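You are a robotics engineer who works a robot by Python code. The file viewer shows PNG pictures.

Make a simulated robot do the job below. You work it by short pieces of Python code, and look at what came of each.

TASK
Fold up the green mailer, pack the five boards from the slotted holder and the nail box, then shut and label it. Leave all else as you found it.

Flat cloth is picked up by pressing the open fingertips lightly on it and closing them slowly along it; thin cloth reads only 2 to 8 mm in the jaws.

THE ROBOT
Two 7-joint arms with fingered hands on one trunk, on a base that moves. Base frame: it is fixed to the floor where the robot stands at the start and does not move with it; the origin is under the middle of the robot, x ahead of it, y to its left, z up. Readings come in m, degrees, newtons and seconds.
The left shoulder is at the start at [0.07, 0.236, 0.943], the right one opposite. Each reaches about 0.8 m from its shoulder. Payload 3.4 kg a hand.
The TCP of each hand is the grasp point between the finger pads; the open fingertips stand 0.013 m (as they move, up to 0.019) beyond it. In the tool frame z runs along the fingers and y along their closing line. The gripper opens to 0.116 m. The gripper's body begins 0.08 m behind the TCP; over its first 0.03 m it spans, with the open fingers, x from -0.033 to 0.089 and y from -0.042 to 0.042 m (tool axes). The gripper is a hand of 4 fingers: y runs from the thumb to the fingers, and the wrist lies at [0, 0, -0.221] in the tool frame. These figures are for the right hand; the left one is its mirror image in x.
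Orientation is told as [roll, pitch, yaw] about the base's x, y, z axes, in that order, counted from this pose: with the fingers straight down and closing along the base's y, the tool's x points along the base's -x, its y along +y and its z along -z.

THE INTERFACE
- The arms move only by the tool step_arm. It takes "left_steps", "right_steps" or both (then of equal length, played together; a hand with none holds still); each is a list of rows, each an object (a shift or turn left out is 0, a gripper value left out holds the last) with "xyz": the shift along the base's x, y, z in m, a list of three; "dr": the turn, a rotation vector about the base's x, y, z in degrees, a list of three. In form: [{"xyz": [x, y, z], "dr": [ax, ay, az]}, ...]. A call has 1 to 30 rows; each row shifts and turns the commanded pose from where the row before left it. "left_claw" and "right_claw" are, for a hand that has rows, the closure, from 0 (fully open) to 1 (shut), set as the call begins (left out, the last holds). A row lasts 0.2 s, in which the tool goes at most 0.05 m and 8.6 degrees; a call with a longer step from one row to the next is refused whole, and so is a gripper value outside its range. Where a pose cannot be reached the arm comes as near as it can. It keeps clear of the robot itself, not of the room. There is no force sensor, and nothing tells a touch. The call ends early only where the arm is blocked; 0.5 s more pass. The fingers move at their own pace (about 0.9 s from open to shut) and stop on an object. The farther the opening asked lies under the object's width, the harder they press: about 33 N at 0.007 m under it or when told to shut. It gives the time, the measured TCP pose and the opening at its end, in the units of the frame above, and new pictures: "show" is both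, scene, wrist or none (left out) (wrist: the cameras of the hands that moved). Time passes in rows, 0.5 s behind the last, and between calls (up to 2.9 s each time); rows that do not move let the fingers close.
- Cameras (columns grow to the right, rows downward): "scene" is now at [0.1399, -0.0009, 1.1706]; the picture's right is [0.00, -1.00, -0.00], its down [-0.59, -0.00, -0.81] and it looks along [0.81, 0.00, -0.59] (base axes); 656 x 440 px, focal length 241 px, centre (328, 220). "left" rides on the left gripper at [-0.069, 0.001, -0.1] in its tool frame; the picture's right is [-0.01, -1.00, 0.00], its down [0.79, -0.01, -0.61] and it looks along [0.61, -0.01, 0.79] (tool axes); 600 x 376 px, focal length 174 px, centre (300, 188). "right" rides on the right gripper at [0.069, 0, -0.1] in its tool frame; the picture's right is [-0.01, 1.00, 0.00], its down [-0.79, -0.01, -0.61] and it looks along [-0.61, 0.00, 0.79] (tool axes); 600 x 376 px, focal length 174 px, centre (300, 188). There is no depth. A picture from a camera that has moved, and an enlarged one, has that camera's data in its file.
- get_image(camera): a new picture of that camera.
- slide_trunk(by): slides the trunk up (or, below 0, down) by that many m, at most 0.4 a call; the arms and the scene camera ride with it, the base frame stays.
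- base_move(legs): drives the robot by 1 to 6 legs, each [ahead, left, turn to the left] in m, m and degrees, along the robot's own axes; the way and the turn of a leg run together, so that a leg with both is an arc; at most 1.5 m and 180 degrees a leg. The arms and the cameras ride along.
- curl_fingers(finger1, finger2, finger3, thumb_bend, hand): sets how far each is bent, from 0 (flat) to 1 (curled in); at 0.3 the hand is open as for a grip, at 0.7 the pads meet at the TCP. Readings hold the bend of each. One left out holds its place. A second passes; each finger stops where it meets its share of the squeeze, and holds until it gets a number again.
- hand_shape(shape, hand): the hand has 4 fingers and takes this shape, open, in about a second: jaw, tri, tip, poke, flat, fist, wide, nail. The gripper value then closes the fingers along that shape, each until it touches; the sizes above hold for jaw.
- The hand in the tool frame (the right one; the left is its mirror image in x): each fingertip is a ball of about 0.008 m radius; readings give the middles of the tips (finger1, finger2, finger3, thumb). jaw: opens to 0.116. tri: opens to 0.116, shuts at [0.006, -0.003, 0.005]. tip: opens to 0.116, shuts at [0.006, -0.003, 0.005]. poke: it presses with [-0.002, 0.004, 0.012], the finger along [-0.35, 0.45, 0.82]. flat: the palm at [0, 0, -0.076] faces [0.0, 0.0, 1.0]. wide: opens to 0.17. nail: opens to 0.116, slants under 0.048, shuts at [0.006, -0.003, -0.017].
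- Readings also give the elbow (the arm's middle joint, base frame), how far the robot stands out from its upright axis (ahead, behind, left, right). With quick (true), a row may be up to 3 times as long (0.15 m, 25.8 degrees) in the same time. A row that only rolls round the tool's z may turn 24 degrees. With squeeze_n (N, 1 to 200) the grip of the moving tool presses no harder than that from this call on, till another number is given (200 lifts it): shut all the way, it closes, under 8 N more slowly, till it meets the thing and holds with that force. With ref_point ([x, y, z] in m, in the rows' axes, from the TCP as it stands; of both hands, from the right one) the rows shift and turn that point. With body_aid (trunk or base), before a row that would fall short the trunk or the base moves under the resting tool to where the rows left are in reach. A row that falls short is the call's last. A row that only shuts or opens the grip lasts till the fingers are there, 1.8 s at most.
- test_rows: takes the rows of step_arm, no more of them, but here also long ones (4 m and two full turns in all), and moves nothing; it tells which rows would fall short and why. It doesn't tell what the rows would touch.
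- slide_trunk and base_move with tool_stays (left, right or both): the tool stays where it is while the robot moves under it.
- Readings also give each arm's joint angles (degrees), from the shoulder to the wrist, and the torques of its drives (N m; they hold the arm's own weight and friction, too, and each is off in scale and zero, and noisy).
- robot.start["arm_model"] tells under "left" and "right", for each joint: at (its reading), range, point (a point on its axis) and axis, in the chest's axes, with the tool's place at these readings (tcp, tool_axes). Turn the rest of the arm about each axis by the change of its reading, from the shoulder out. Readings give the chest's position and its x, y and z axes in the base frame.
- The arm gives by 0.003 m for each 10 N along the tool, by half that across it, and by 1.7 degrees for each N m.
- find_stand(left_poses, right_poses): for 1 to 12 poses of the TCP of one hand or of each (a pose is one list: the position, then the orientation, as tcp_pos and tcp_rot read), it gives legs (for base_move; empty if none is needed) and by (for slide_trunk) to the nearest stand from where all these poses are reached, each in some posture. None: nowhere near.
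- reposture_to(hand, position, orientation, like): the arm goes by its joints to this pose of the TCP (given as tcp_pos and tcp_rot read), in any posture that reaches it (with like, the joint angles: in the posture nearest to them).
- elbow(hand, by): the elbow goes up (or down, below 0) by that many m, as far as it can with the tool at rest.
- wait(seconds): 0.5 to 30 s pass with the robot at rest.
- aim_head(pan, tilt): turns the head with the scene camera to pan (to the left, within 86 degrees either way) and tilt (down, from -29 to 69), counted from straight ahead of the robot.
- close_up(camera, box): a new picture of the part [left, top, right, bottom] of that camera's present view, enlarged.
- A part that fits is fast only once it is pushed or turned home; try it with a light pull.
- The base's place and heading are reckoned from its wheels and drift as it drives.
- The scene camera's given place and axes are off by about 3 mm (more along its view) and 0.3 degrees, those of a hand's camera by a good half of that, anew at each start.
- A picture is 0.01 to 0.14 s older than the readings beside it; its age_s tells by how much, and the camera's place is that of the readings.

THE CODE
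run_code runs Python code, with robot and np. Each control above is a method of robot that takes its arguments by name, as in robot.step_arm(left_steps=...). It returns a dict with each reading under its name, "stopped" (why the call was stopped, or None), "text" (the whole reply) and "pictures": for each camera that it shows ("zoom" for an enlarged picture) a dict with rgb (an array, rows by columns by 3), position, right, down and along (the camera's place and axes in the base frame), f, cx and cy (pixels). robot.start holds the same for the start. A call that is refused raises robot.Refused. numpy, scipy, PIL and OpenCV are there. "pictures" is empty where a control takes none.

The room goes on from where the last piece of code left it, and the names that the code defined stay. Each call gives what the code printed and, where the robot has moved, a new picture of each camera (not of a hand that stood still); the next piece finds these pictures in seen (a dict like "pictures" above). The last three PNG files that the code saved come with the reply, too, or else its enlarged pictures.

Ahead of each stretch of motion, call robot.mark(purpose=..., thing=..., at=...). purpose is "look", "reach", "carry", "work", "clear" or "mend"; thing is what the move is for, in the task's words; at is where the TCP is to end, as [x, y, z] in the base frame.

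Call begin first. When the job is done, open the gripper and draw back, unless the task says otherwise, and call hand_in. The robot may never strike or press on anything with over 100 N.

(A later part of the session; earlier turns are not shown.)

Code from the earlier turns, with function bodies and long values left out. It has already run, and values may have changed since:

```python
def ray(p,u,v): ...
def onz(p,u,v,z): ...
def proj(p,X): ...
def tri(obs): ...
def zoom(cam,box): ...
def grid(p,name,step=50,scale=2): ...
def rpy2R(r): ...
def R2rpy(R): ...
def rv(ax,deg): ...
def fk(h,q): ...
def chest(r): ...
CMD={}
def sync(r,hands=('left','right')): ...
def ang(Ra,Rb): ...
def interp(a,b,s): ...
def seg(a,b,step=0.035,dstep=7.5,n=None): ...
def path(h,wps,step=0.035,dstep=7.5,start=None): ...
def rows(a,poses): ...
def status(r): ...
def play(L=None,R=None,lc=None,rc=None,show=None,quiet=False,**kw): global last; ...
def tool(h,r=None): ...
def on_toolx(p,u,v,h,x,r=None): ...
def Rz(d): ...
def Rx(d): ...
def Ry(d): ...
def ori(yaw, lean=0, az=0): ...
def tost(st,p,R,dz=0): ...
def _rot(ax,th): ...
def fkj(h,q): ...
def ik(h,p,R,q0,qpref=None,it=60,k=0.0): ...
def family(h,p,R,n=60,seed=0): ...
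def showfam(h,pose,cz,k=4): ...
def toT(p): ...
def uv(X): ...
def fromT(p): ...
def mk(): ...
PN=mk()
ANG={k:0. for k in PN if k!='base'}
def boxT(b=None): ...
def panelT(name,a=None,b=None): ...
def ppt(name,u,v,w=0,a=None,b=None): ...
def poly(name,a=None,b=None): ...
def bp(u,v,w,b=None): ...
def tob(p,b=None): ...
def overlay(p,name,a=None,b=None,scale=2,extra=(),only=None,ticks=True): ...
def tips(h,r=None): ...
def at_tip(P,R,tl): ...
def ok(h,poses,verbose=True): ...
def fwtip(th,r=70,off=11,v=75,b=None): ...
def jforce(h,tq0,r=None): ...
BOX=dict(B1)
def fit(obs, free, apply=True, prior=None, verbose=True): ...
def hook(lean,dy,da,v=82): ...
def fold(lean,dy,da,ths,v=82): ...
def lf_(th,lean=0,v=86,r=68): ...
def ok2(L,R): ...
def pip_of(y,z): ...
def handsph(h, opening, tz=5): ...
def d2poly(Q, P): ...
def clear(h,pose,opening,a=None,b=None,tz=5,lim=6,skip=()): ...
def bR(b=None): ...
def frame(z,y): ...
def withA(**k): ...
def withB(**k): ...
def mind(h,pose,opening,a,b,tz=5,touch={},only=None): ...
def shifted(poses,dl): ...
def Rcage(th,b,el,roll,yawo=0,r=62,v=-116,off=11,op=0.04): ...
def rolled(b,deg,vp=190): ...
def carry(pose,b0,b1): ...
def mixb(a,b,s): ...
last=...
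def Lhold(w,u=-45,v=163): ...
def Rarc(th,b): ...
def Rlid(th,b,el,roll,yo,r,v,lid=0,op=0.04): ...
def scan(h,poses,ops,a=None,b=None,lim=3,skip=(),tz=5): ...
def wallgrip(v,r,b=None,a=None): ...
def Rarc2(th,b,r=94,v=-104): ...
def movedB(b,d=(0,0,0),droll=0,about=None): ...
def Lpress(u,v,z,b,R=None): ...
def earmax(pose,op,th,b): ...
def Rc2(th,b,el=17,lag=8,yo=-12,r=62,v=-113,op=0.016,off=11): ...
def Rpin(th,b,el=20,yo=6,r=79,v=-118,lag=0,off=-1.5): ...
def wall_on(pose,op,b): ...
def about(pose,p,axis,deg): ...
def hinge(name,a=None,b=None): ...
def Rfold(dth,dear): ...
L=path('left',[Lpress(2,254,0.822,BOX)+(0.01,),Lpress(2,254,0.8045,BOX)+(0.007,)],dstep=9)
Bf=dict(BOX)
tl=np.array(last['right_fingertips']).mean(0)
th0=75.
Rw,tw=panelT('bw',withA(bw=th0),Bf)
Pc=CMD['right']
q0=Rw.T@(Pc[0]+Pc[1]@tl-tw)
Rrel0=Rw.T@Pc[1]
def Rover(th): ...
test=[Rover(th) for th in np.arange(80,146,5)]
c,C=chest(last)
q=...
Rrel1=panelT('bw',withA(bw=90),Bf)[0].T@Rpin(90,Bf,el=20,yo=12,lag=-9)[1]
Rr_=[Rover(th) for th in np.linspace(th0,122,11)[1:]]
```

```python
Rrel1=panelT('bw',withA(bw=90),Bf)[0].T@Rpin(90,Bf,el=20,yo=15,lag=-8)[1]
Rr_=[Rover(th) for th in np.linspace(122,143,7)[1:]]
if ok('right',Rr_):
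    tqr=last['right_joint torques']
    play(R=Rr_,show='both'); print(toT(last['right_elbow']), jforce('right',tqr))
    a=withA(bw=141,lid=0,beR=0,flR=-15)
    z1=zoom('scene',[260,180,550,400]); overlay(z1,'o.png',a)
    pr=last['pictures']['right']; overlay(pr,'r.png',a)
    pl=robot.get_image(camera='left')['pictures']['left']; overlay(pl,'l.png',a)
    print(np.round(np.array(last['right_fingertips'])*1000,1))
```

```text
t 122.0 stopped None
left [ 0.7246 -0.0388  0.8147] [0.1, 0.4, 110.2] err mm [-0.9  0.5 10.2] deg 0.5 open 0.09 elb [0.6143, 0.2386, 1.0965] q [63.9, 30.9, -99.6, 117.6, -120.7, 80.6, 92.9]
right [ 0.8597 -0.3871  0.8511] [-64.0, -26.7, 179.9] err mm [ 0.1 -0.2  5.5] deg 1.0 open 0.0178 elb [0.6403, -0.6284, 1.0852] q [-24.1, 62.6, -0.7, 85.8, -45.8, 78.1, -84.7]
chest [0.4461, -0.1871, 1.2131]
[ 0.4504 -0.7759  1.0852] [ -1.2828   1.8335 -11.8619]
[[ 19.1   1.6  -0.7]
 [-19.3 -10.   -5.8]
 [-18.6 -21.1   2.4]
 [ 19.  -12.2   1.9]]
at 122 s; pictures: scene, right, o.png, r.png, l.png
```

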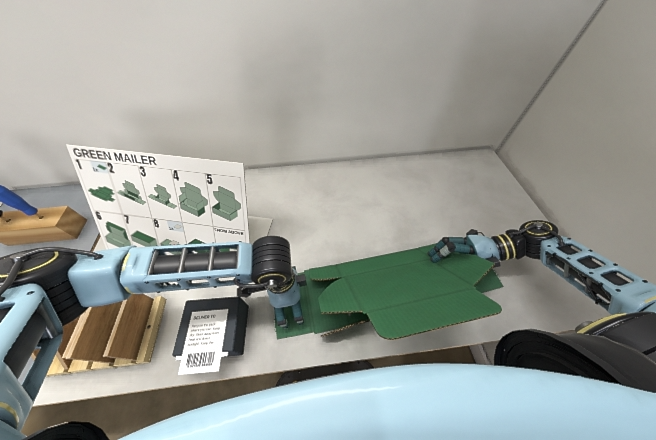

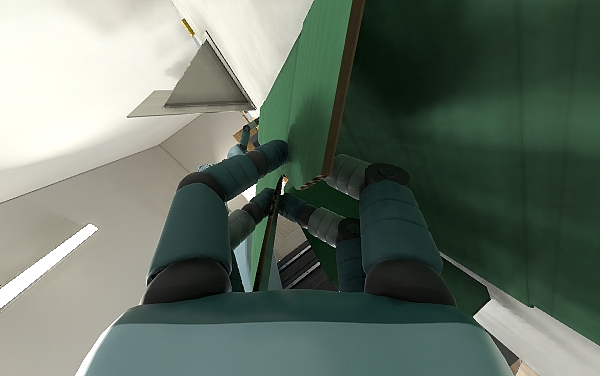

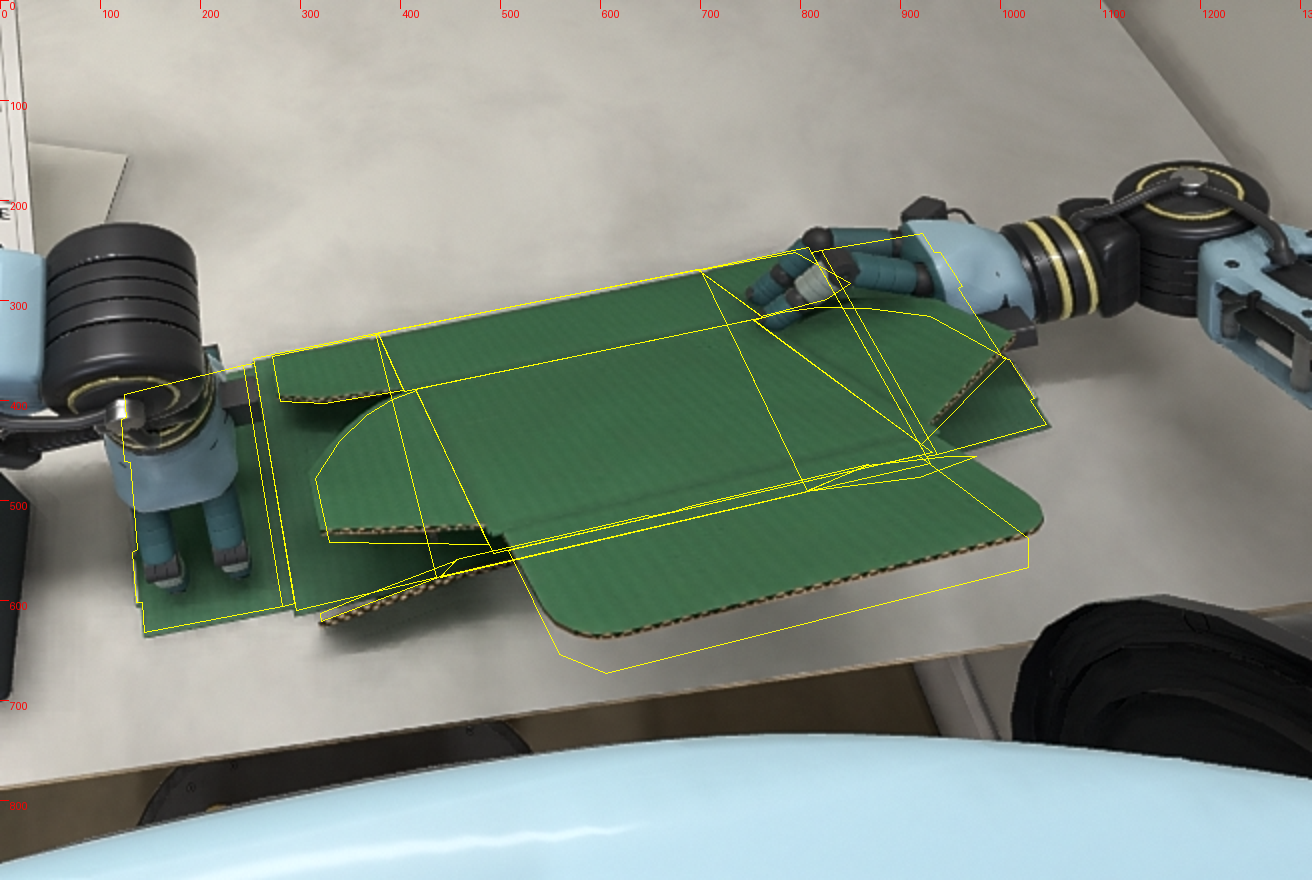

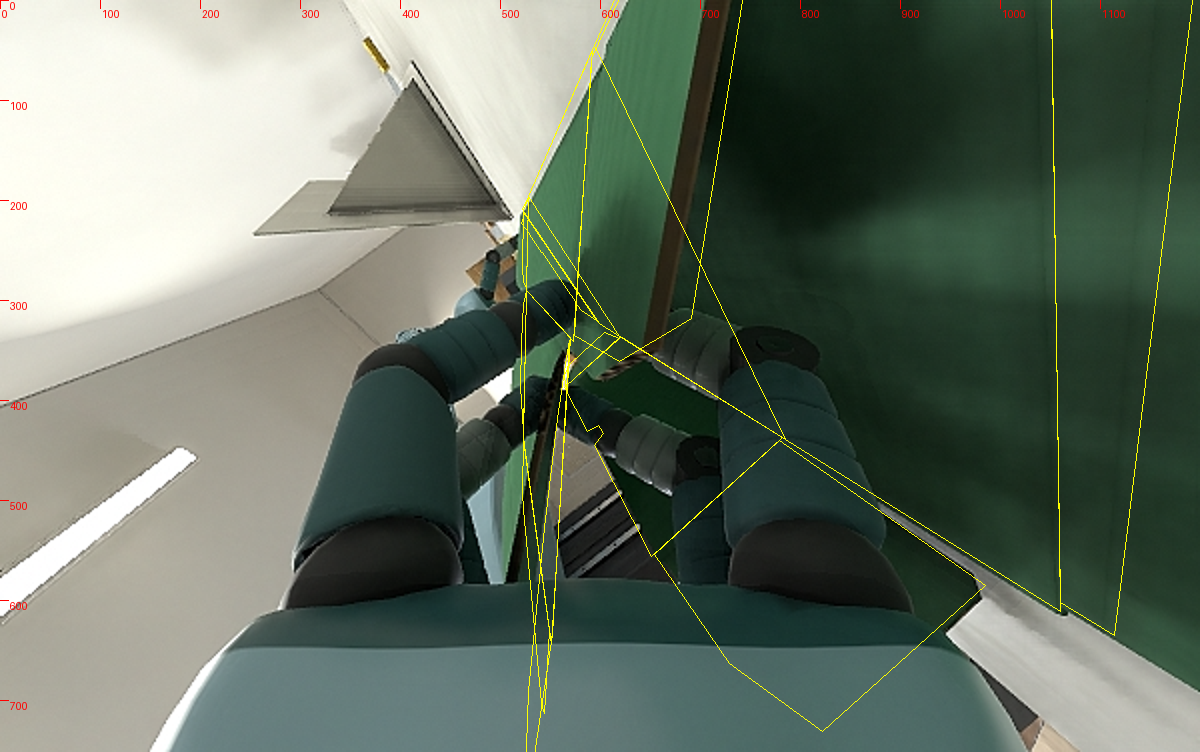

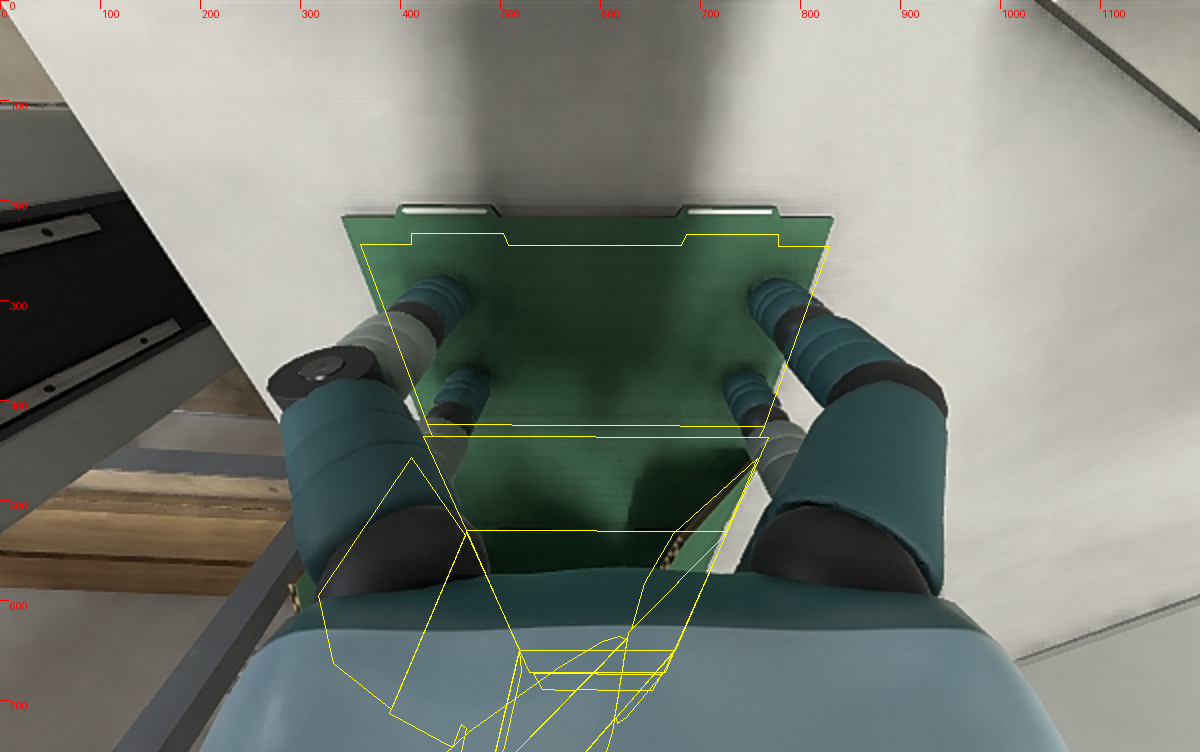

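```python
import time
t0=time.time()
last=robot.wait(seconds=22)
print(time.time()-t0); status(last); print(jforce('right',tqr))
```

```text
26.89336919784546
t 144.0 stopped None
left [ 0.7223 -0.0394  0.8152] [-0.1, 0.2, 110.2] err mm [-3.2 -0.1 10.7] deg 0.4 open 0.0847 elb [0.6143, 0.2386, 1.0965] q [63.9, 30.9, -99.8, 118.0, -121.1, 80.9, 93.5]
right [ 0.8594 -0.3873  0.8508] [-63.9, -26.9, 179.9] err mm [-0.2 -0.4  5.2] deg 0.8 open 0.018 elb [0.6419, -0.6221, 1.0856] q [-23.9, 62.6, -0.8, 85.7, -45.8, 78.1, -84.6]
chest [0.4458, -0.1873, 1.213]
[ -1.2432   2.5238 -10.469 ]
at 144 s; pictures: scene, left
```

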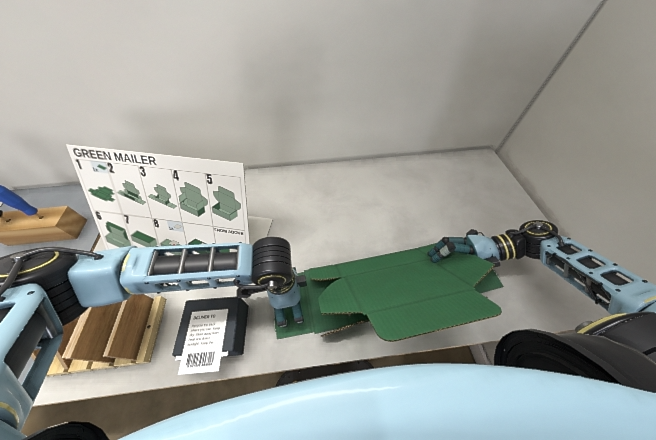

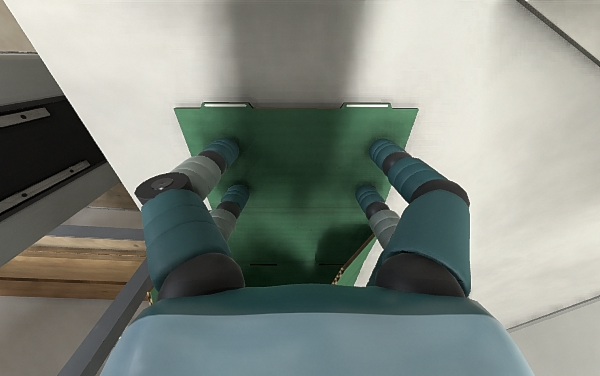

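```python
Rr_=[Rover(th) for th in np.linspace(143,89,11)[1:]]
pe=Rr_[-1]
out=(pe[0]-pe[1][:,2]*0.095+[0,0,0.0],pe[1])
R2=[pe]+seg(pe,out,step=0.026)
scan('right',R2[1:],0.055,withA(bw=87,lid=0,beR=15,flR=-5),Bf,lim=3)
if ok('right',Rr_+R2):
    robot.mark(purpose='work',thing='green mailer (back wall, back to upright)',at=[float(x) for x in pe[0]])
    play(R=Rr_,quiet=True)
    robot.mark(purpose='clear',thing='green mailer (back wall)',at=[float(x) for x in out[0]])
    play(R=R2,rc=1-0.055/0.116,show='both')
    a=withA(bw=87,lid=0,beR=15,flR=-5)
    z1=zoom('scene',[260,130,550,350]); overlay(z1,'o.png',a)
    pr=last['pictures']['right']; overlay(pr,'r.png',a)
```

```text
right 0 flR:f3tip+0,f3mid+1,f3prox-1
  right 1 flR:f3tip-2,f3mid+0
  right 2 flR:f3tip-3,f3mid-2
t 149.5 stopped None
left [ 0.7227 -0.0395  0.8151] [-0.2, 0.1, 110.2] err mm [-2.8 -0.2 10.6] deg 0.4 open 0.085 elb [0.612, 0.2423, 1.1] q [64.0, 31.1, -99.9, 118.3, -121.3, 81.0, 93.6]
right [ 0.9535 -0.4469  0.9199] [-37.5, -63.5, 152.9] err mm [ 1.1 -1.4 -0.1] deg 0.2 open 0.054 elb [0.7445, -0.577, 1.0861] q [26.5, 58.7, -24.6, 47.8, -53.8, 110.7, -42.2]
chest [0.448, -0.1878, 1.2112]
at 149 s; pictures: scene, right, o.png, r.png
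```

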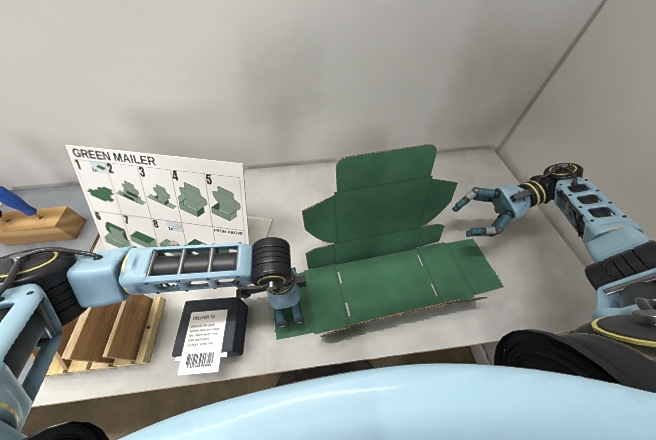

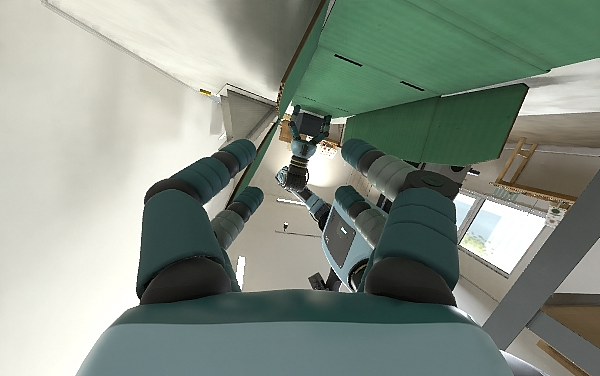

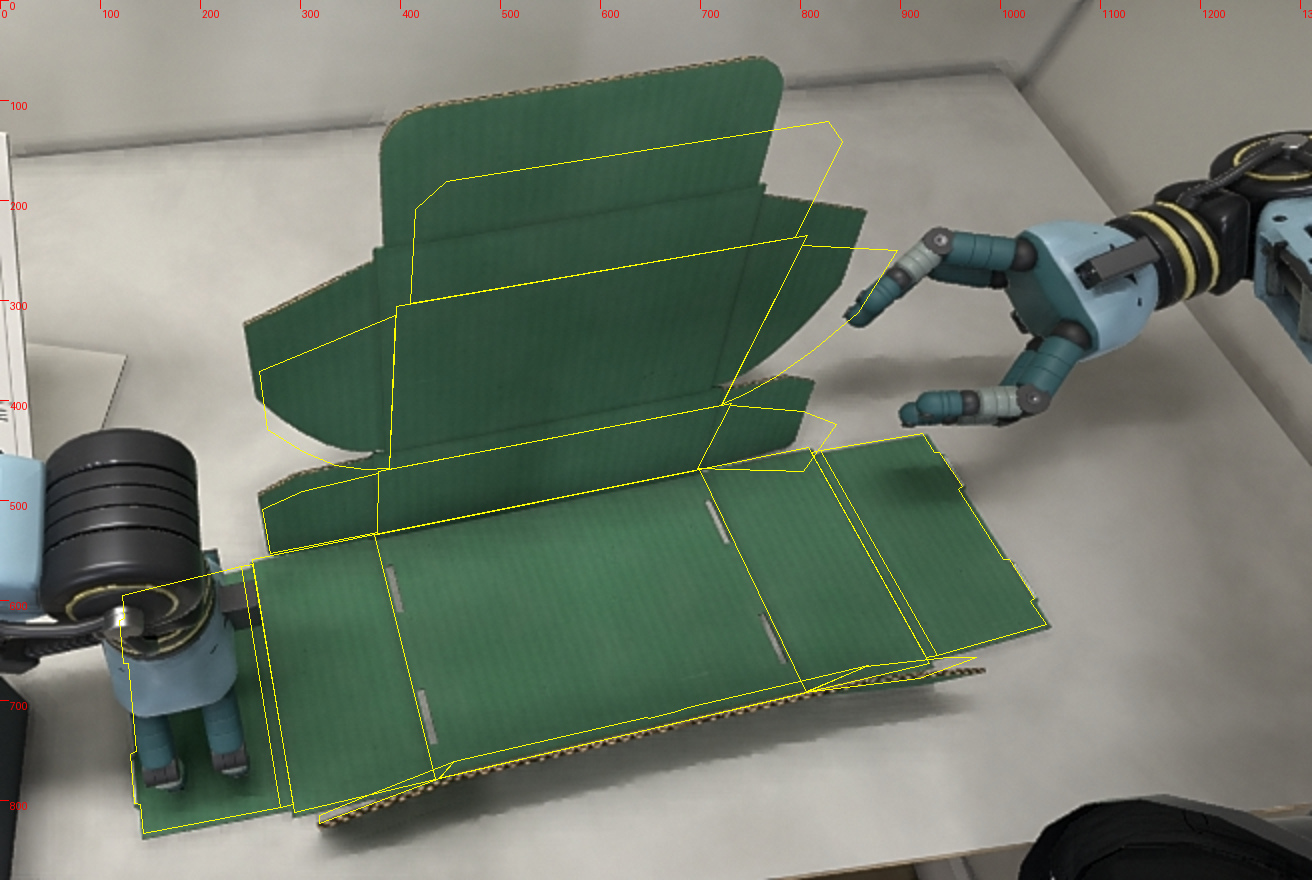

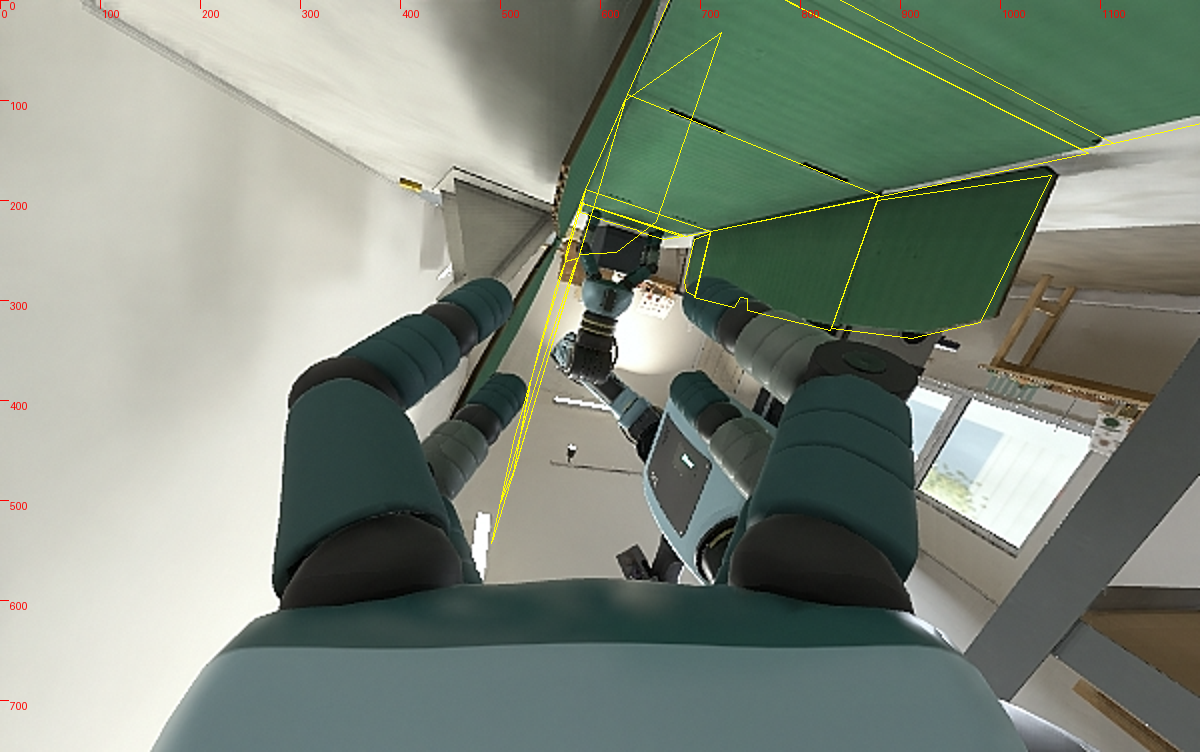

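```python
ANG.update(bw=76,lid=0,beR=0,flR=0)
z2=zoom('right',[250,20,560,200]); overlay(z2,'r.png')
obs=[(z1,'flL',282,181,243,323),(z1,'flR',282,-181,867,209),(z1,'lid',315,110,373,248),(z1,'lid',315,-110,767,184),(z1,'beL',143,191,257,493),(z1,'lid',162,110,380,452),(z1,'beR',143,-191,815,380),(z1,'beR',83,-191,797,443),(z1,'feR',-143,-191,985,671),(z1,'feL',-143,191,319,826),(pr,'feR',-143,-191,998,315),(pr,'feR',-83,-191,1055,172),(pr,'beR',143,-191,565,168),(pr,'lid',162,-110,557,238)]
fit(obs,['bw','lid','flR','flL','beR','beL','fw','feL','feR'])
overlay(z1,'o.png'); overlay(pr,'r2.png')
```

```text
{'bw': 76.3, 'lid': -0.5, 'flR': -1.6, 'flL': 1.4, 'beR': -3.9, 'beL': -1.2, 'fw': 76.5, 'feL': -4.2, 'feR': -5.0} res mm [3.5 3.8 1.4 1.5 1.7 2.7 2.7 4.9 1.6 0.7 3.1 0.7 2.5 5.4]
at 149 s; pictures: r.png, o.png, r2.png
```

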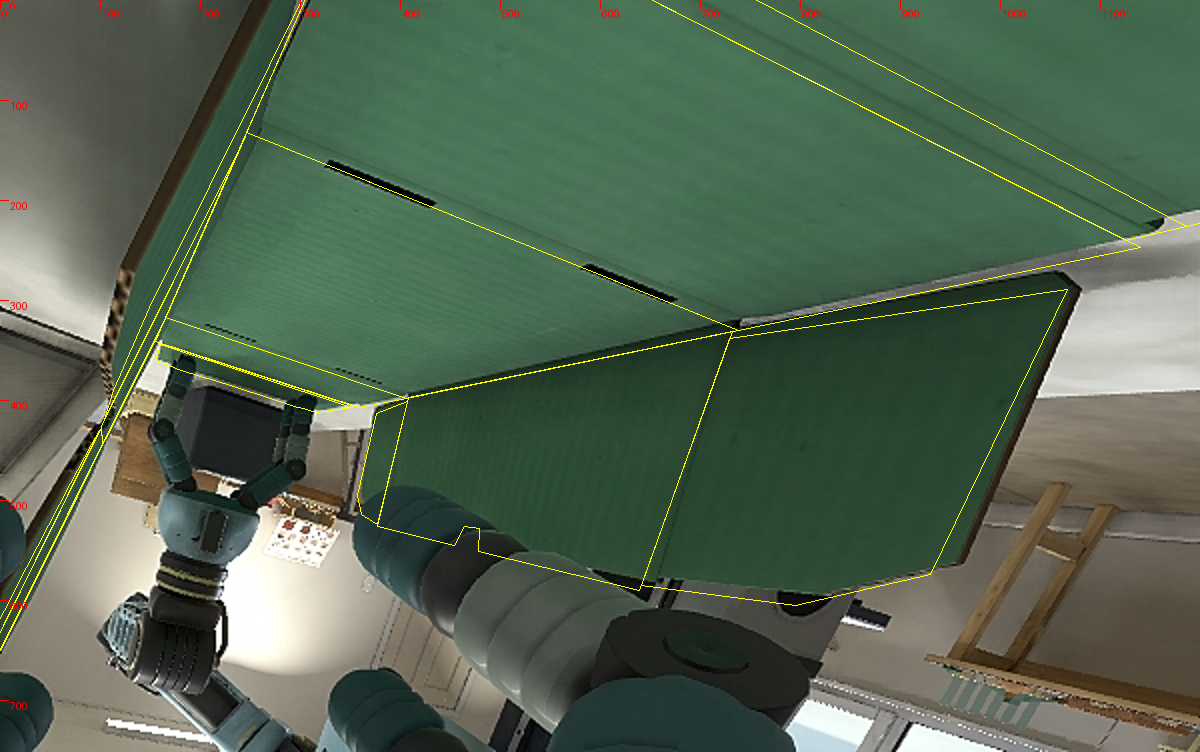

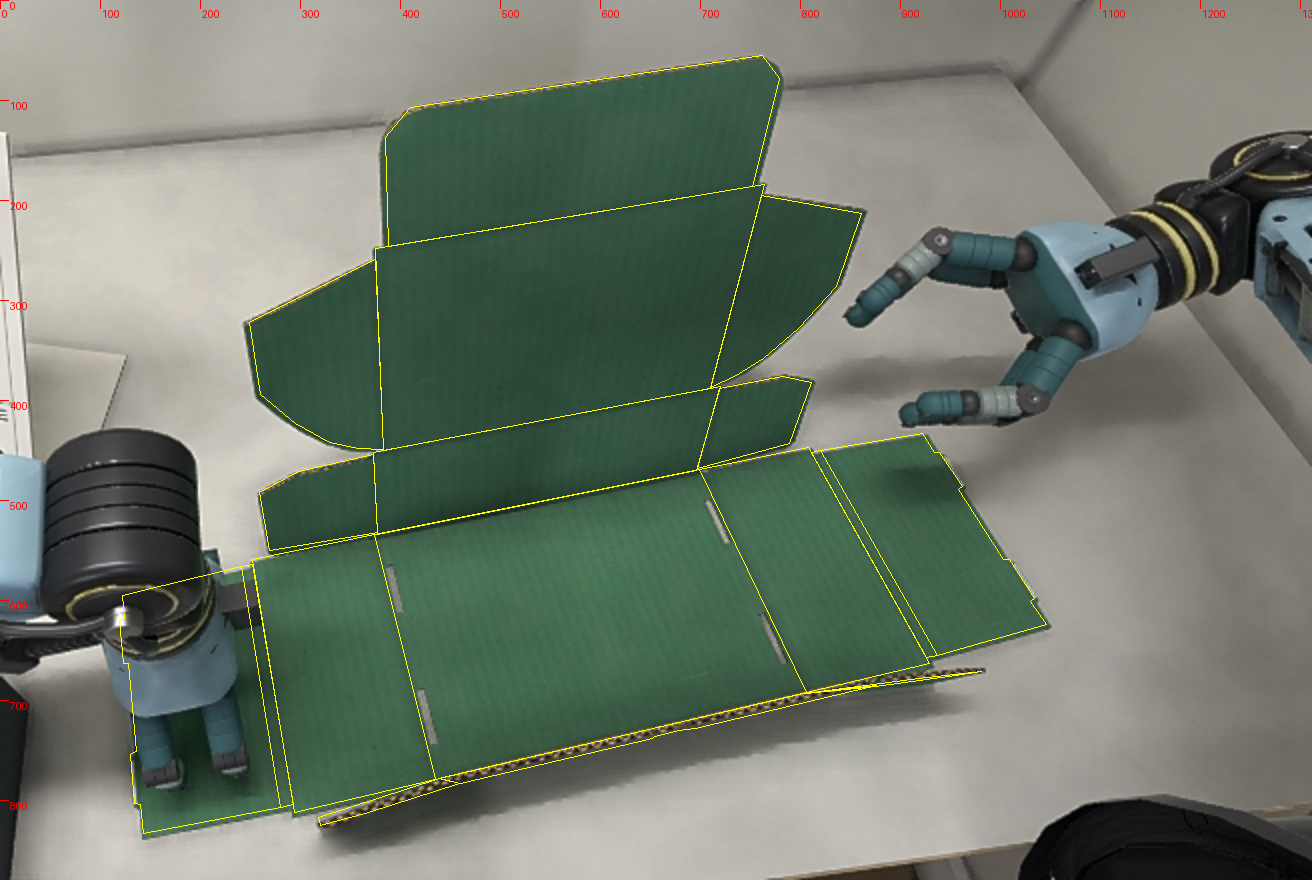

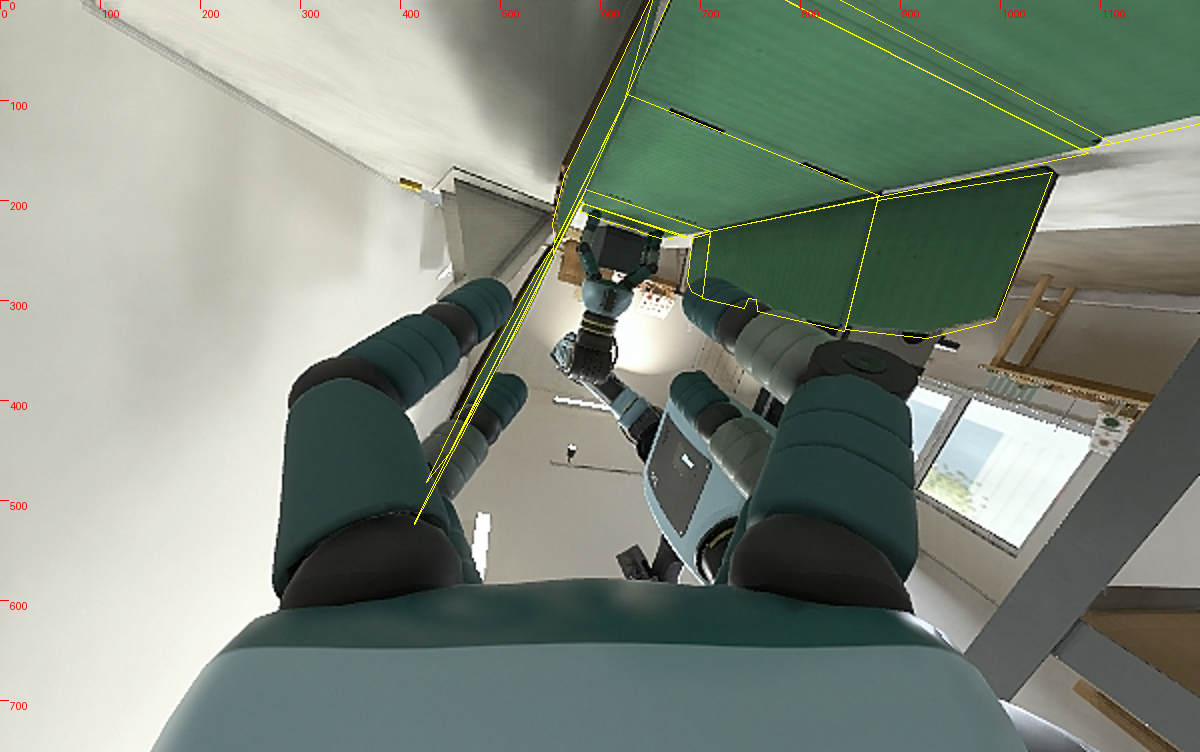

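```python
ANG.update(fw=78)
def Hear(u,v,w,yo=0,el=13,b=None,side=-1):
    # hand points inward from the side, camera on top; v = |v| of the TCP
    b=b or BOX
    z=Rz(yo)@np.array([0,-side*np.cos(np.radians(el)),-np.sin(np.radians(el))])
    y=Rz(yo)@np.array([1.,0,0])
    return (bp(u,side*v,w,b),bR(b)@frame(z,y))
def tzw(op): return np.interp(op,[0.116,0.145,0.17],[5,-2,-14])
def earang(h,pose,op,name,e0,a=None,b=None):
    S,N=handsph(h,op,tzw(op)); W=pose[0]+S[:,:3]@pose[1].T; a=dict(a or ANG)
    for e in np.arange(e0,170,1.):
        a[name]=e; R,t=panelT(name,a,b); d=(d2poly((W-t)@R,np.array(PN[name][2])/1000)-S[:,3])*1000
        if d.min()>-0.3: 
            i=d.argmin(); return e,N[i],round(float(d[i])),np.round(((W[i]-t)@R)[:2]*1000)
    return None
print(np.round(Hear(0,170,45)[1],2))
print(np.round(tob(CMD['right'][0])),ang(CMD['right'][1],Hear(0,170,45)[1]))
c,C=chest(last)
for u,v,yo in ((25,215,14),(25,170,14),(-15,170,14),(-20,150,0),(0,150,0),(0,80,0)):
    p,R=Hear(u,v,45,yo)
    F=family('right',C.T@(p-c),C.T@R,n=25)
    print(u,v,yo,'wrist T',np.round(toT(p-R[:,2]*0.221),3),[ (np.round(q).tolist(),np.round(toT(c+C@pts[3]),2).tolist()) for q,pts in F[::max(1,len(F)//3)]])
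```

```text
[[-0.08  0.94 -0.34]
 [ 0.21  0.35  0.91]
 [ 0.97  0.   -0.22]]
[  72. -206.  116.] 162.65534090002444
25 215 14 wrist T [ 0.824 -0.899  0.899] []
25 170 14 wrist T [ 0.82  -0.854  0.899] [([54.0, 50.0, -111.0, 26.0, -8.0, 114.0, 122.0], [0.62, -0.71, 1.09]), ([56.0, 49.0, -121.0, 26.0, -0.0, 114.0, 120.0], [0.63, -0.71, 1.09])]
-15 170 14 wrist T [ 0.78  -0.858  0.899] [([19.0, 57.0, -38.0, 46.0, -49.0, 114.0, 137.0], [0.55, -0.75, 1.06]), ([55.0, 62.0, -111.0, 46.0, -11.0, 105.0, 121.0], [0.59, -0.75, 1.12]), ([59.0, 61.0, -119.0, 46.0, -7.0, 105.0, 120.0], [0.6, -0.75, 1.12])]
-20 150 0 wrist T [ 0.722 -0.849  0.899] [([-8.0, 40.0, 15.0, 66.0, -70.0, 114.0, 156.0], [0.47, -0.71, 1.0]), ([-9.0, 56.0, -8.0, 66.0, -48.0, 101.0, 147.0], [0.48, -0.76, 1.05]), ([-6.0, 62.0, -19.0, 66.0, -39.0, 97.0, 143.0], [0.49, -0.77, 1.07]), ([52.0, 74.0, -110.0, 66.0, -4.0, 90.0, 123.0], [0.55, -0.78, 1.14])]
0 150 0 wrist T [ 0.742 -0.848  0.899] [([-2.0, 40.0, 12.0, 61.0, -71.0, 114.0, 155.0], [0.49, -0.71, 1.0]), ([-2.0, 55.0, -12.0, 61.0, -49.0, 102.0, 148.0], [0.49, -0.75, 1.05]), ([1.0, 61.0, -24.0, 61.0, -40.0, 98.0, 144.0], [0.5, -0.76, 1.07]), ([57.0, 70.0, -115.0, 61.0, -1.0, 91.0, 124.0], [0.57, -0.77, 1.14])]
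0 80 0 wrist T [ 0.736 -0.778  0.899] [([-9.0, 30.0, 16.0, 79.0, -76.0, 109.0, 164.0], [0.46, -0.68, 0.98]), ([-11.0, 54.0, -10.0, 79.0, -48.0, 90.0, 154.0], [0.47, -0.75, 1.04]), ([-7.0, 62.0, -23.0, 79.0, -38.0, 85.0, 148.0], [0.48, -0.77, 1.07]), ([56.0, 73.0, -110.0, 79.0, -4.0, 77.0, 127.0], [0.56, -0.78, 1.14])]
at 149 s; pictures: none, as the robot has not moved
```

```python
def tipsb(h,pose,op,b=None):
    yt=op/2+0.008; tz=tzw(op)/1000
    return np.array([tob(pose[0]+pose[1]@np.array([x,y,tz]),b) for x in (0.019,-0.019) for y in (yt,-yt)])
W=45
E0=Hear(-14,222,W+6,-14); E1=Hear(-20,186,W,-14); E2=Hear(25,188,W,-14); E3=Hear(24,162,W,0)
E4=Hear(2,152,W,0); E5=Hear(0,84,W,0)
for nm,P,op in (('E0',E0,.17),('E1',E1,.17),('E2',E2,.17),('E3',E3,.17),('E4',E4,.085),('mid',Hear(0,120,W),.085),('E5',E5,.085)):
    tb=tipsb('right',P,op)
    print(nm,tb.round().tolist())
    print('    ',clear('right',P,op,tz=tzw(op),lim=7,skip=('feR','beR')),'| fe',earang('right',P,op,'feR',-5 if nm in('E0','E1') else {'E2':15,'E3':15,'E4':45,'mid':80,'E5':120}[nm]),'be',earang('right',P,op,'beR',-4 if nm[1] in '0123' else {'E4':45,'mid':80,'E5':120}[nm]))
Rm=bR()@frame(Rz(-5)@np.array([0,np.cos(0.3),-np.sin(0.3)]),[0,0,1])
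Rr0=path('right',[(bp(25,-240,112),Rm),E0],step=0.03,dstep=8.4)
scan('right',Rr0,0.055,lim=8)
Rr1=path('right',[E1,E2,E3,E4,E5],start=E0,step=0.02)
print(len(Rr0),ok('right',Rr0+Rr1))
q=np.array(last['right_joint angles'])
for i,(p,R) in enumerate(Rr0+Rr1):
    q,e,pts=ik('right',C.T@(p-c),C.T@R,q)
    if i%4==0: print(i,np.round(q),np.round(toT(c+C@pts[3]),3),np.round(toT(p-R[:,2]*0.221),3))
```

```text
E0 [[74.0, -254.0, 73.0], [-106.0, -209.0, 73.0], [72.0, -262.0, 36.0], [-109.0, -217.0, 36.0]]
      | fe (np.float64(-5.0), 'thtip', 15, array([-157., -209.])) be (np.float64(-4.0), 'f1tip', 61, array([ 149., -252.]))
E1 [[68.0, -218.0, 67.0], [-112.0, -173.0, 67.0], [66.0, -226.0, 30.0], [-115.0, -181.0, 30.0]]
      | fe (np.float64(-2.0), 'thmid', 0, array([-153., -186.])) be (np.float64(-4.0), 'f1tip', 34, array([ 142., -215.]))
E2 [[113.0, -220.0, 67.0], [-68.0, -175.0, 67.0], [111.0, -228.0, 30.0], [-70.0, -183.0, 30.0]]
      | fe (np.float64(35.0), 'thtip', 1, array([-143., -179.])) be (np.float64(-4.0), 'f1tip', 24, array([ 153., -220.]))
E3 [[117.0, -171.0, 67.0], [-69.0, -171.0, 67.0], [117.0, -180.0, 30.0], [-69.0, -180.0, 30.0]]
      | fe (np.float64(37.0), 'thmid', 0, array([-143., -190.])) be (np.float64(2.0), 'f1mid', 0, array([ 154., -188.]))
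E4 [[52.0, -143.0, 62.0], [-48.0, -143.0, 62.0], [52.0, -151.0, 25.0], [-48.0, -151.0, 25.0]]
      | fe (np.float64(72.0), 'thtip', 0, array([-134., -167.])) be (np.float64(71.0), 'f1tip', 0, array([ 134., -165.]))
mid [[50.0, -111.0, 62.0], [-50.0, -111.0, 62.0], [50.0, -119.0, 25.0], [-50.0, -119.0, 25.0]]
      | fe (np.float64(114.0), 'thtip', 0, array([-135., -158.])) be (np.float64(113.0), 'f1tip', 0, array([ 134., -159.]))
E5 [[50.0, -75.0, 62.0], [-50.0, -75.0, 62.0], [50.0, -83.0, 25.0], [-50.0, -83.0, 25.0]]
      | fe (np.float64(148.0), 'f3tip', 0, array([ -99., -164.])) be (np.float64(147.0), 'f2tip', 0, array([  98., -164.]))
26 True
0 [ 26.  59. -25.  47. -53. 111. -35.] [ 0.564 -0.754  1.087] [ 0.82  -0.891  0.996]
4 [ 24.  61. -28.  46. -48. 111.  -7.] [ 0.557 -0.759  1.091] [ 0.804 -0.905  0.987]
8 [ 21.  64. -30.  47. -42. 110.  21.] [ 0.545 -0.767  1.097] [ 0.783 -0.918  0.982]
12 [ 17.  69. -32.  49. -35. 107.  50.] [ 0.53  -0.777  1.109] [ 0.762 -0.929  0.981]
16 [ 13.  69. -36.  49. -29. 105.  76.] [ 0.523 -0.778  1.107] [ 0.741 -0.93   0.958]
20 [  9.  70. -40.  50. -22. 102. 102.] [ 0.514 -0.779  1.105] [ 0.716 -0.927  0.93 ]
24 [  4.  72. -44.  53. -15.  97. 127.] [ 0.504 -0.783  1.108] [ 0.689 -0.921  0.909]
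28 [  1.  74. -45.  63. -12.  88. 133.] [ 0.497 -0.787  1.116] [ 0.688 -0.883  0.899]
32 [ 20.  62. -48.  51. -31. 100. 140.] [ 0.542 -0.759  1.079] [ 0.767 -0.857  0.899]
36 [ 10.  69. -47.  70. -25.  87. 139.] [ 0.514 -0.777  1.099] [ 0.74  -0.816  0.899]
at 149 s; pictures: scene
```

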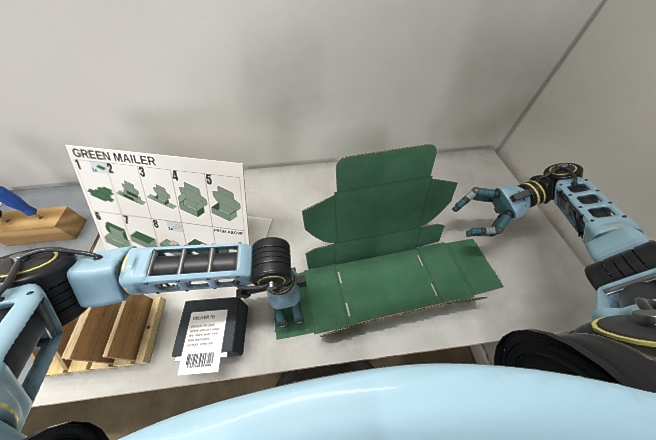

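```python
robot.mark(purpose='reach',thing='green mailer (right ears)',at=[float(x) for x in E0[0]])
play(R=Rr0,quiet=True)
last=robot.hand_shape(shape='wide',hand='right'); status(last)
print(np.round(np.array(last['right_fingertips'])*1000,1))
pr=robot.get_image(camera='right')['pictures']['right']; overlay(pr,'r.png')
z1=zoom('scene',[380,170,580,330]); overlay(z1,'o.png')
```

```text
t 156.1 stopped None
left [ 0.7227 -0.0395  0.8151] [-0.2, 0.1, 110.2] err mm [-2.8 -0.2 10.6] deg 0.4 open 0.0851 elb [0.612, 0.2423, 1.1] q [64.0, 31.1, -99.9, 118.2, -121.3, 80.9, 93.6]
right [ 0.8776 -0.489   0.857 ] [0.2, 77.3, -83.2] err mm [0.3 1.7 1.5] deg 0.3 open 0.166 elb [0.6937, -0.6225, 1.1151] q [3.7, 72.9, -45.9, 54.5, -12.8, 95.1, 132.8]
chest [0.4466, -0.1885, 1.2119]
[[ 18.8  92.8 -12. ]
 [-18.2  94.6 -13. ]
 [-18.5 -91.1 -11.6]
 [ 18.1 -91.4 -10.7]]
at 156 s; pictures: scene, right, r.png, o.png
```

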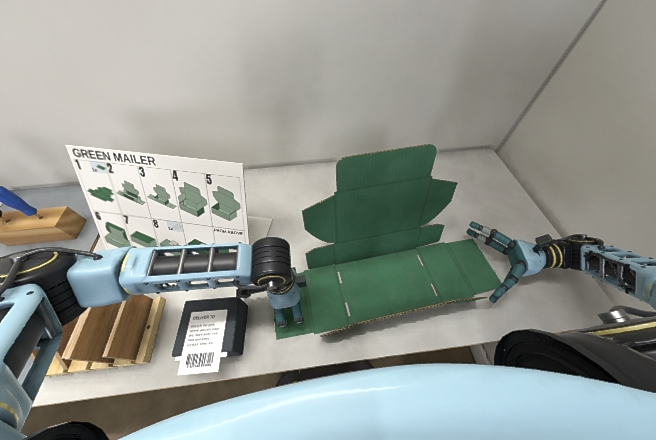

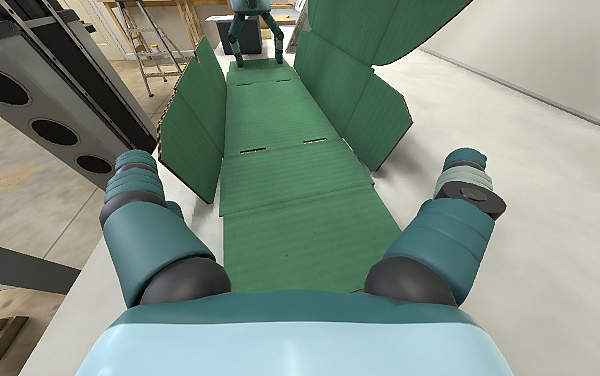

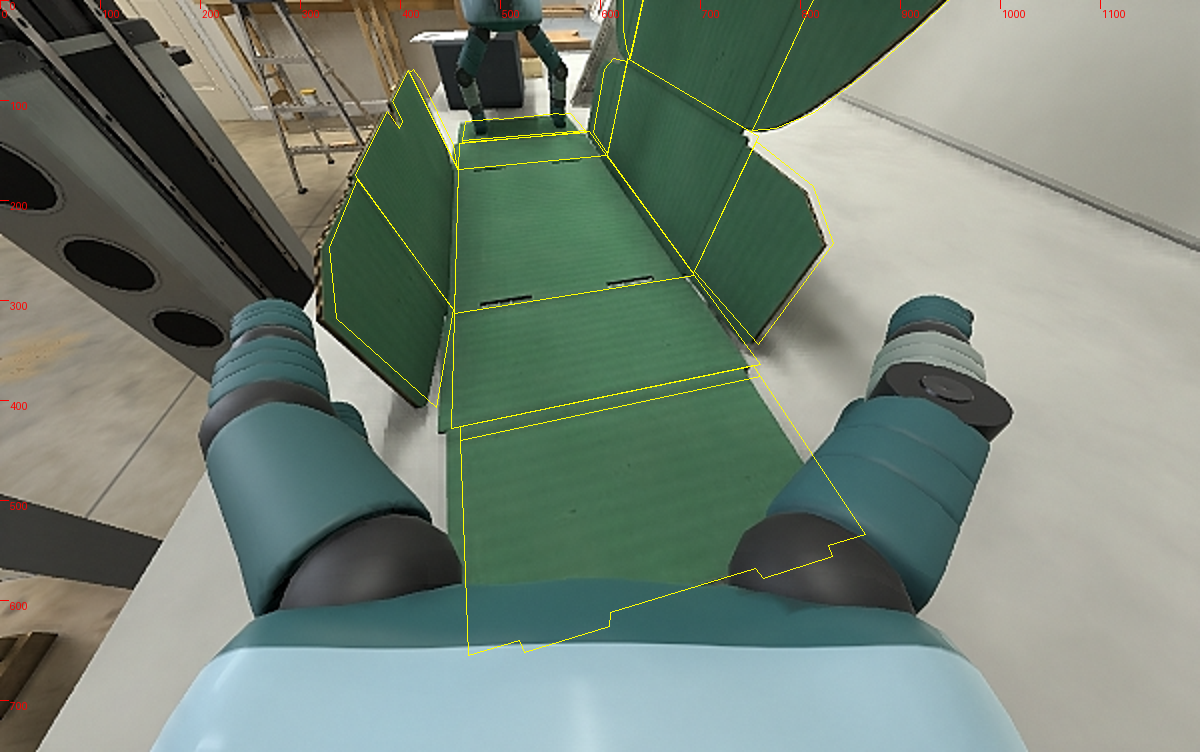

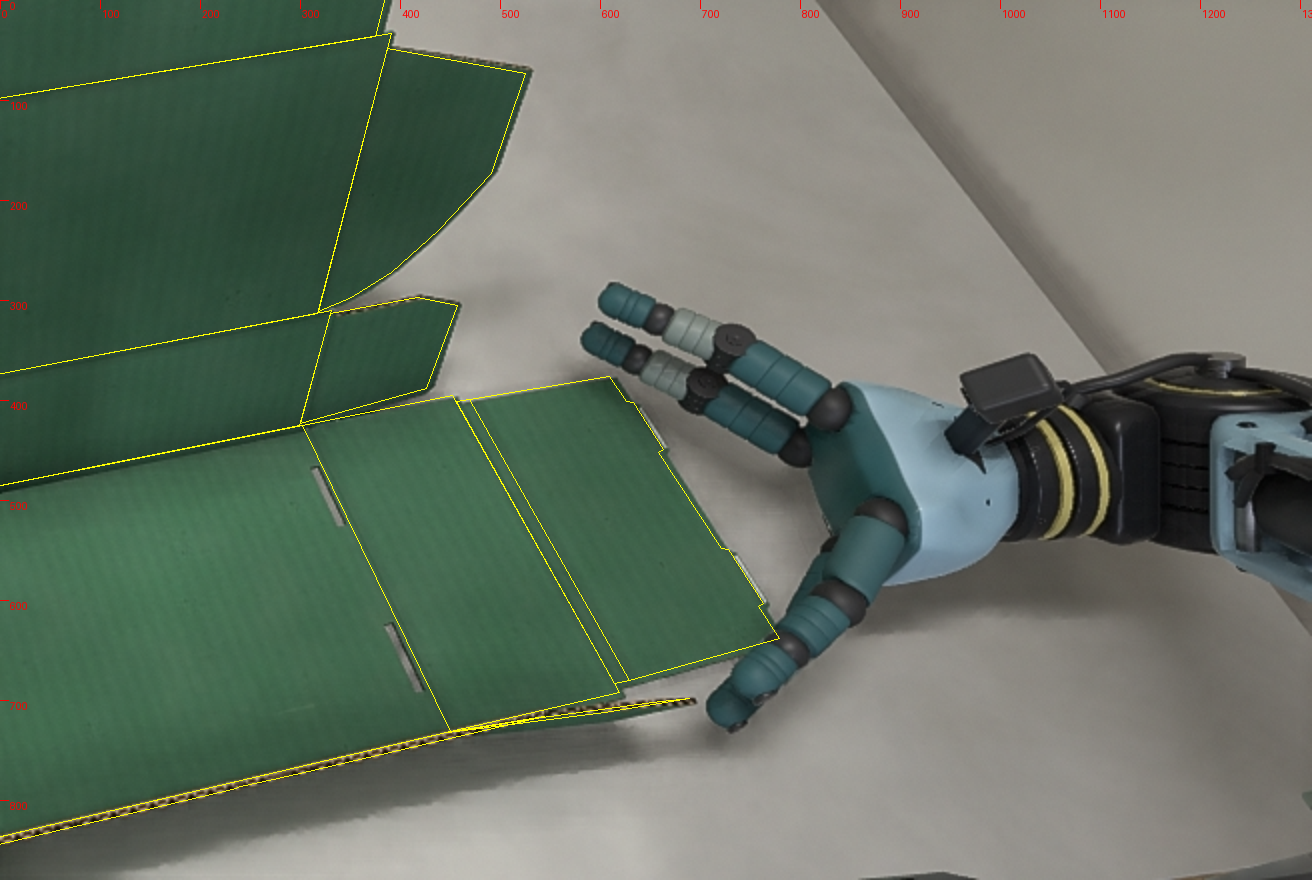

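```python
z2=zoom('right',[140,40,440,228]); grid(z2,'g.png',step=1000)
obs=[(pr,'owR',-80,-203.5,440,432),(pr,'owR',80,-203.5,750,367),(pr,'base',-80,-119,447,316),(pr,'base',80,-119,690,278),(pr,'feR',-143,-191,320,318),(pr,'feR',-83,-191,426,405),(pr,'beR',143,-191,825,245),(pr,'beR',83,-191,754,343),(pr,'lid',162,-110,742,130),(pr,'base',-80,119,455,170),(pr,'base',80,119,606,157),(pr,'fw',-161.5,-117,353,180)]
fit(obs,['x','y','yaw','bw','fw','feR','beR'])
overlay(z2,'r.png')
```

```text
{'x': 0.8094, 'y': -0.2792, 'yaw': 20.0, 'bw': 78.4, 'fw': 79.4, 'feR': -5.4, 'beR': -5.7} res mm [1.  1.1 0.9 0.7 1.1 1.9 0.1 1.7 1.3 1.1 2.1 2.2]
at 156 s; pictures: g.png, r.png
```

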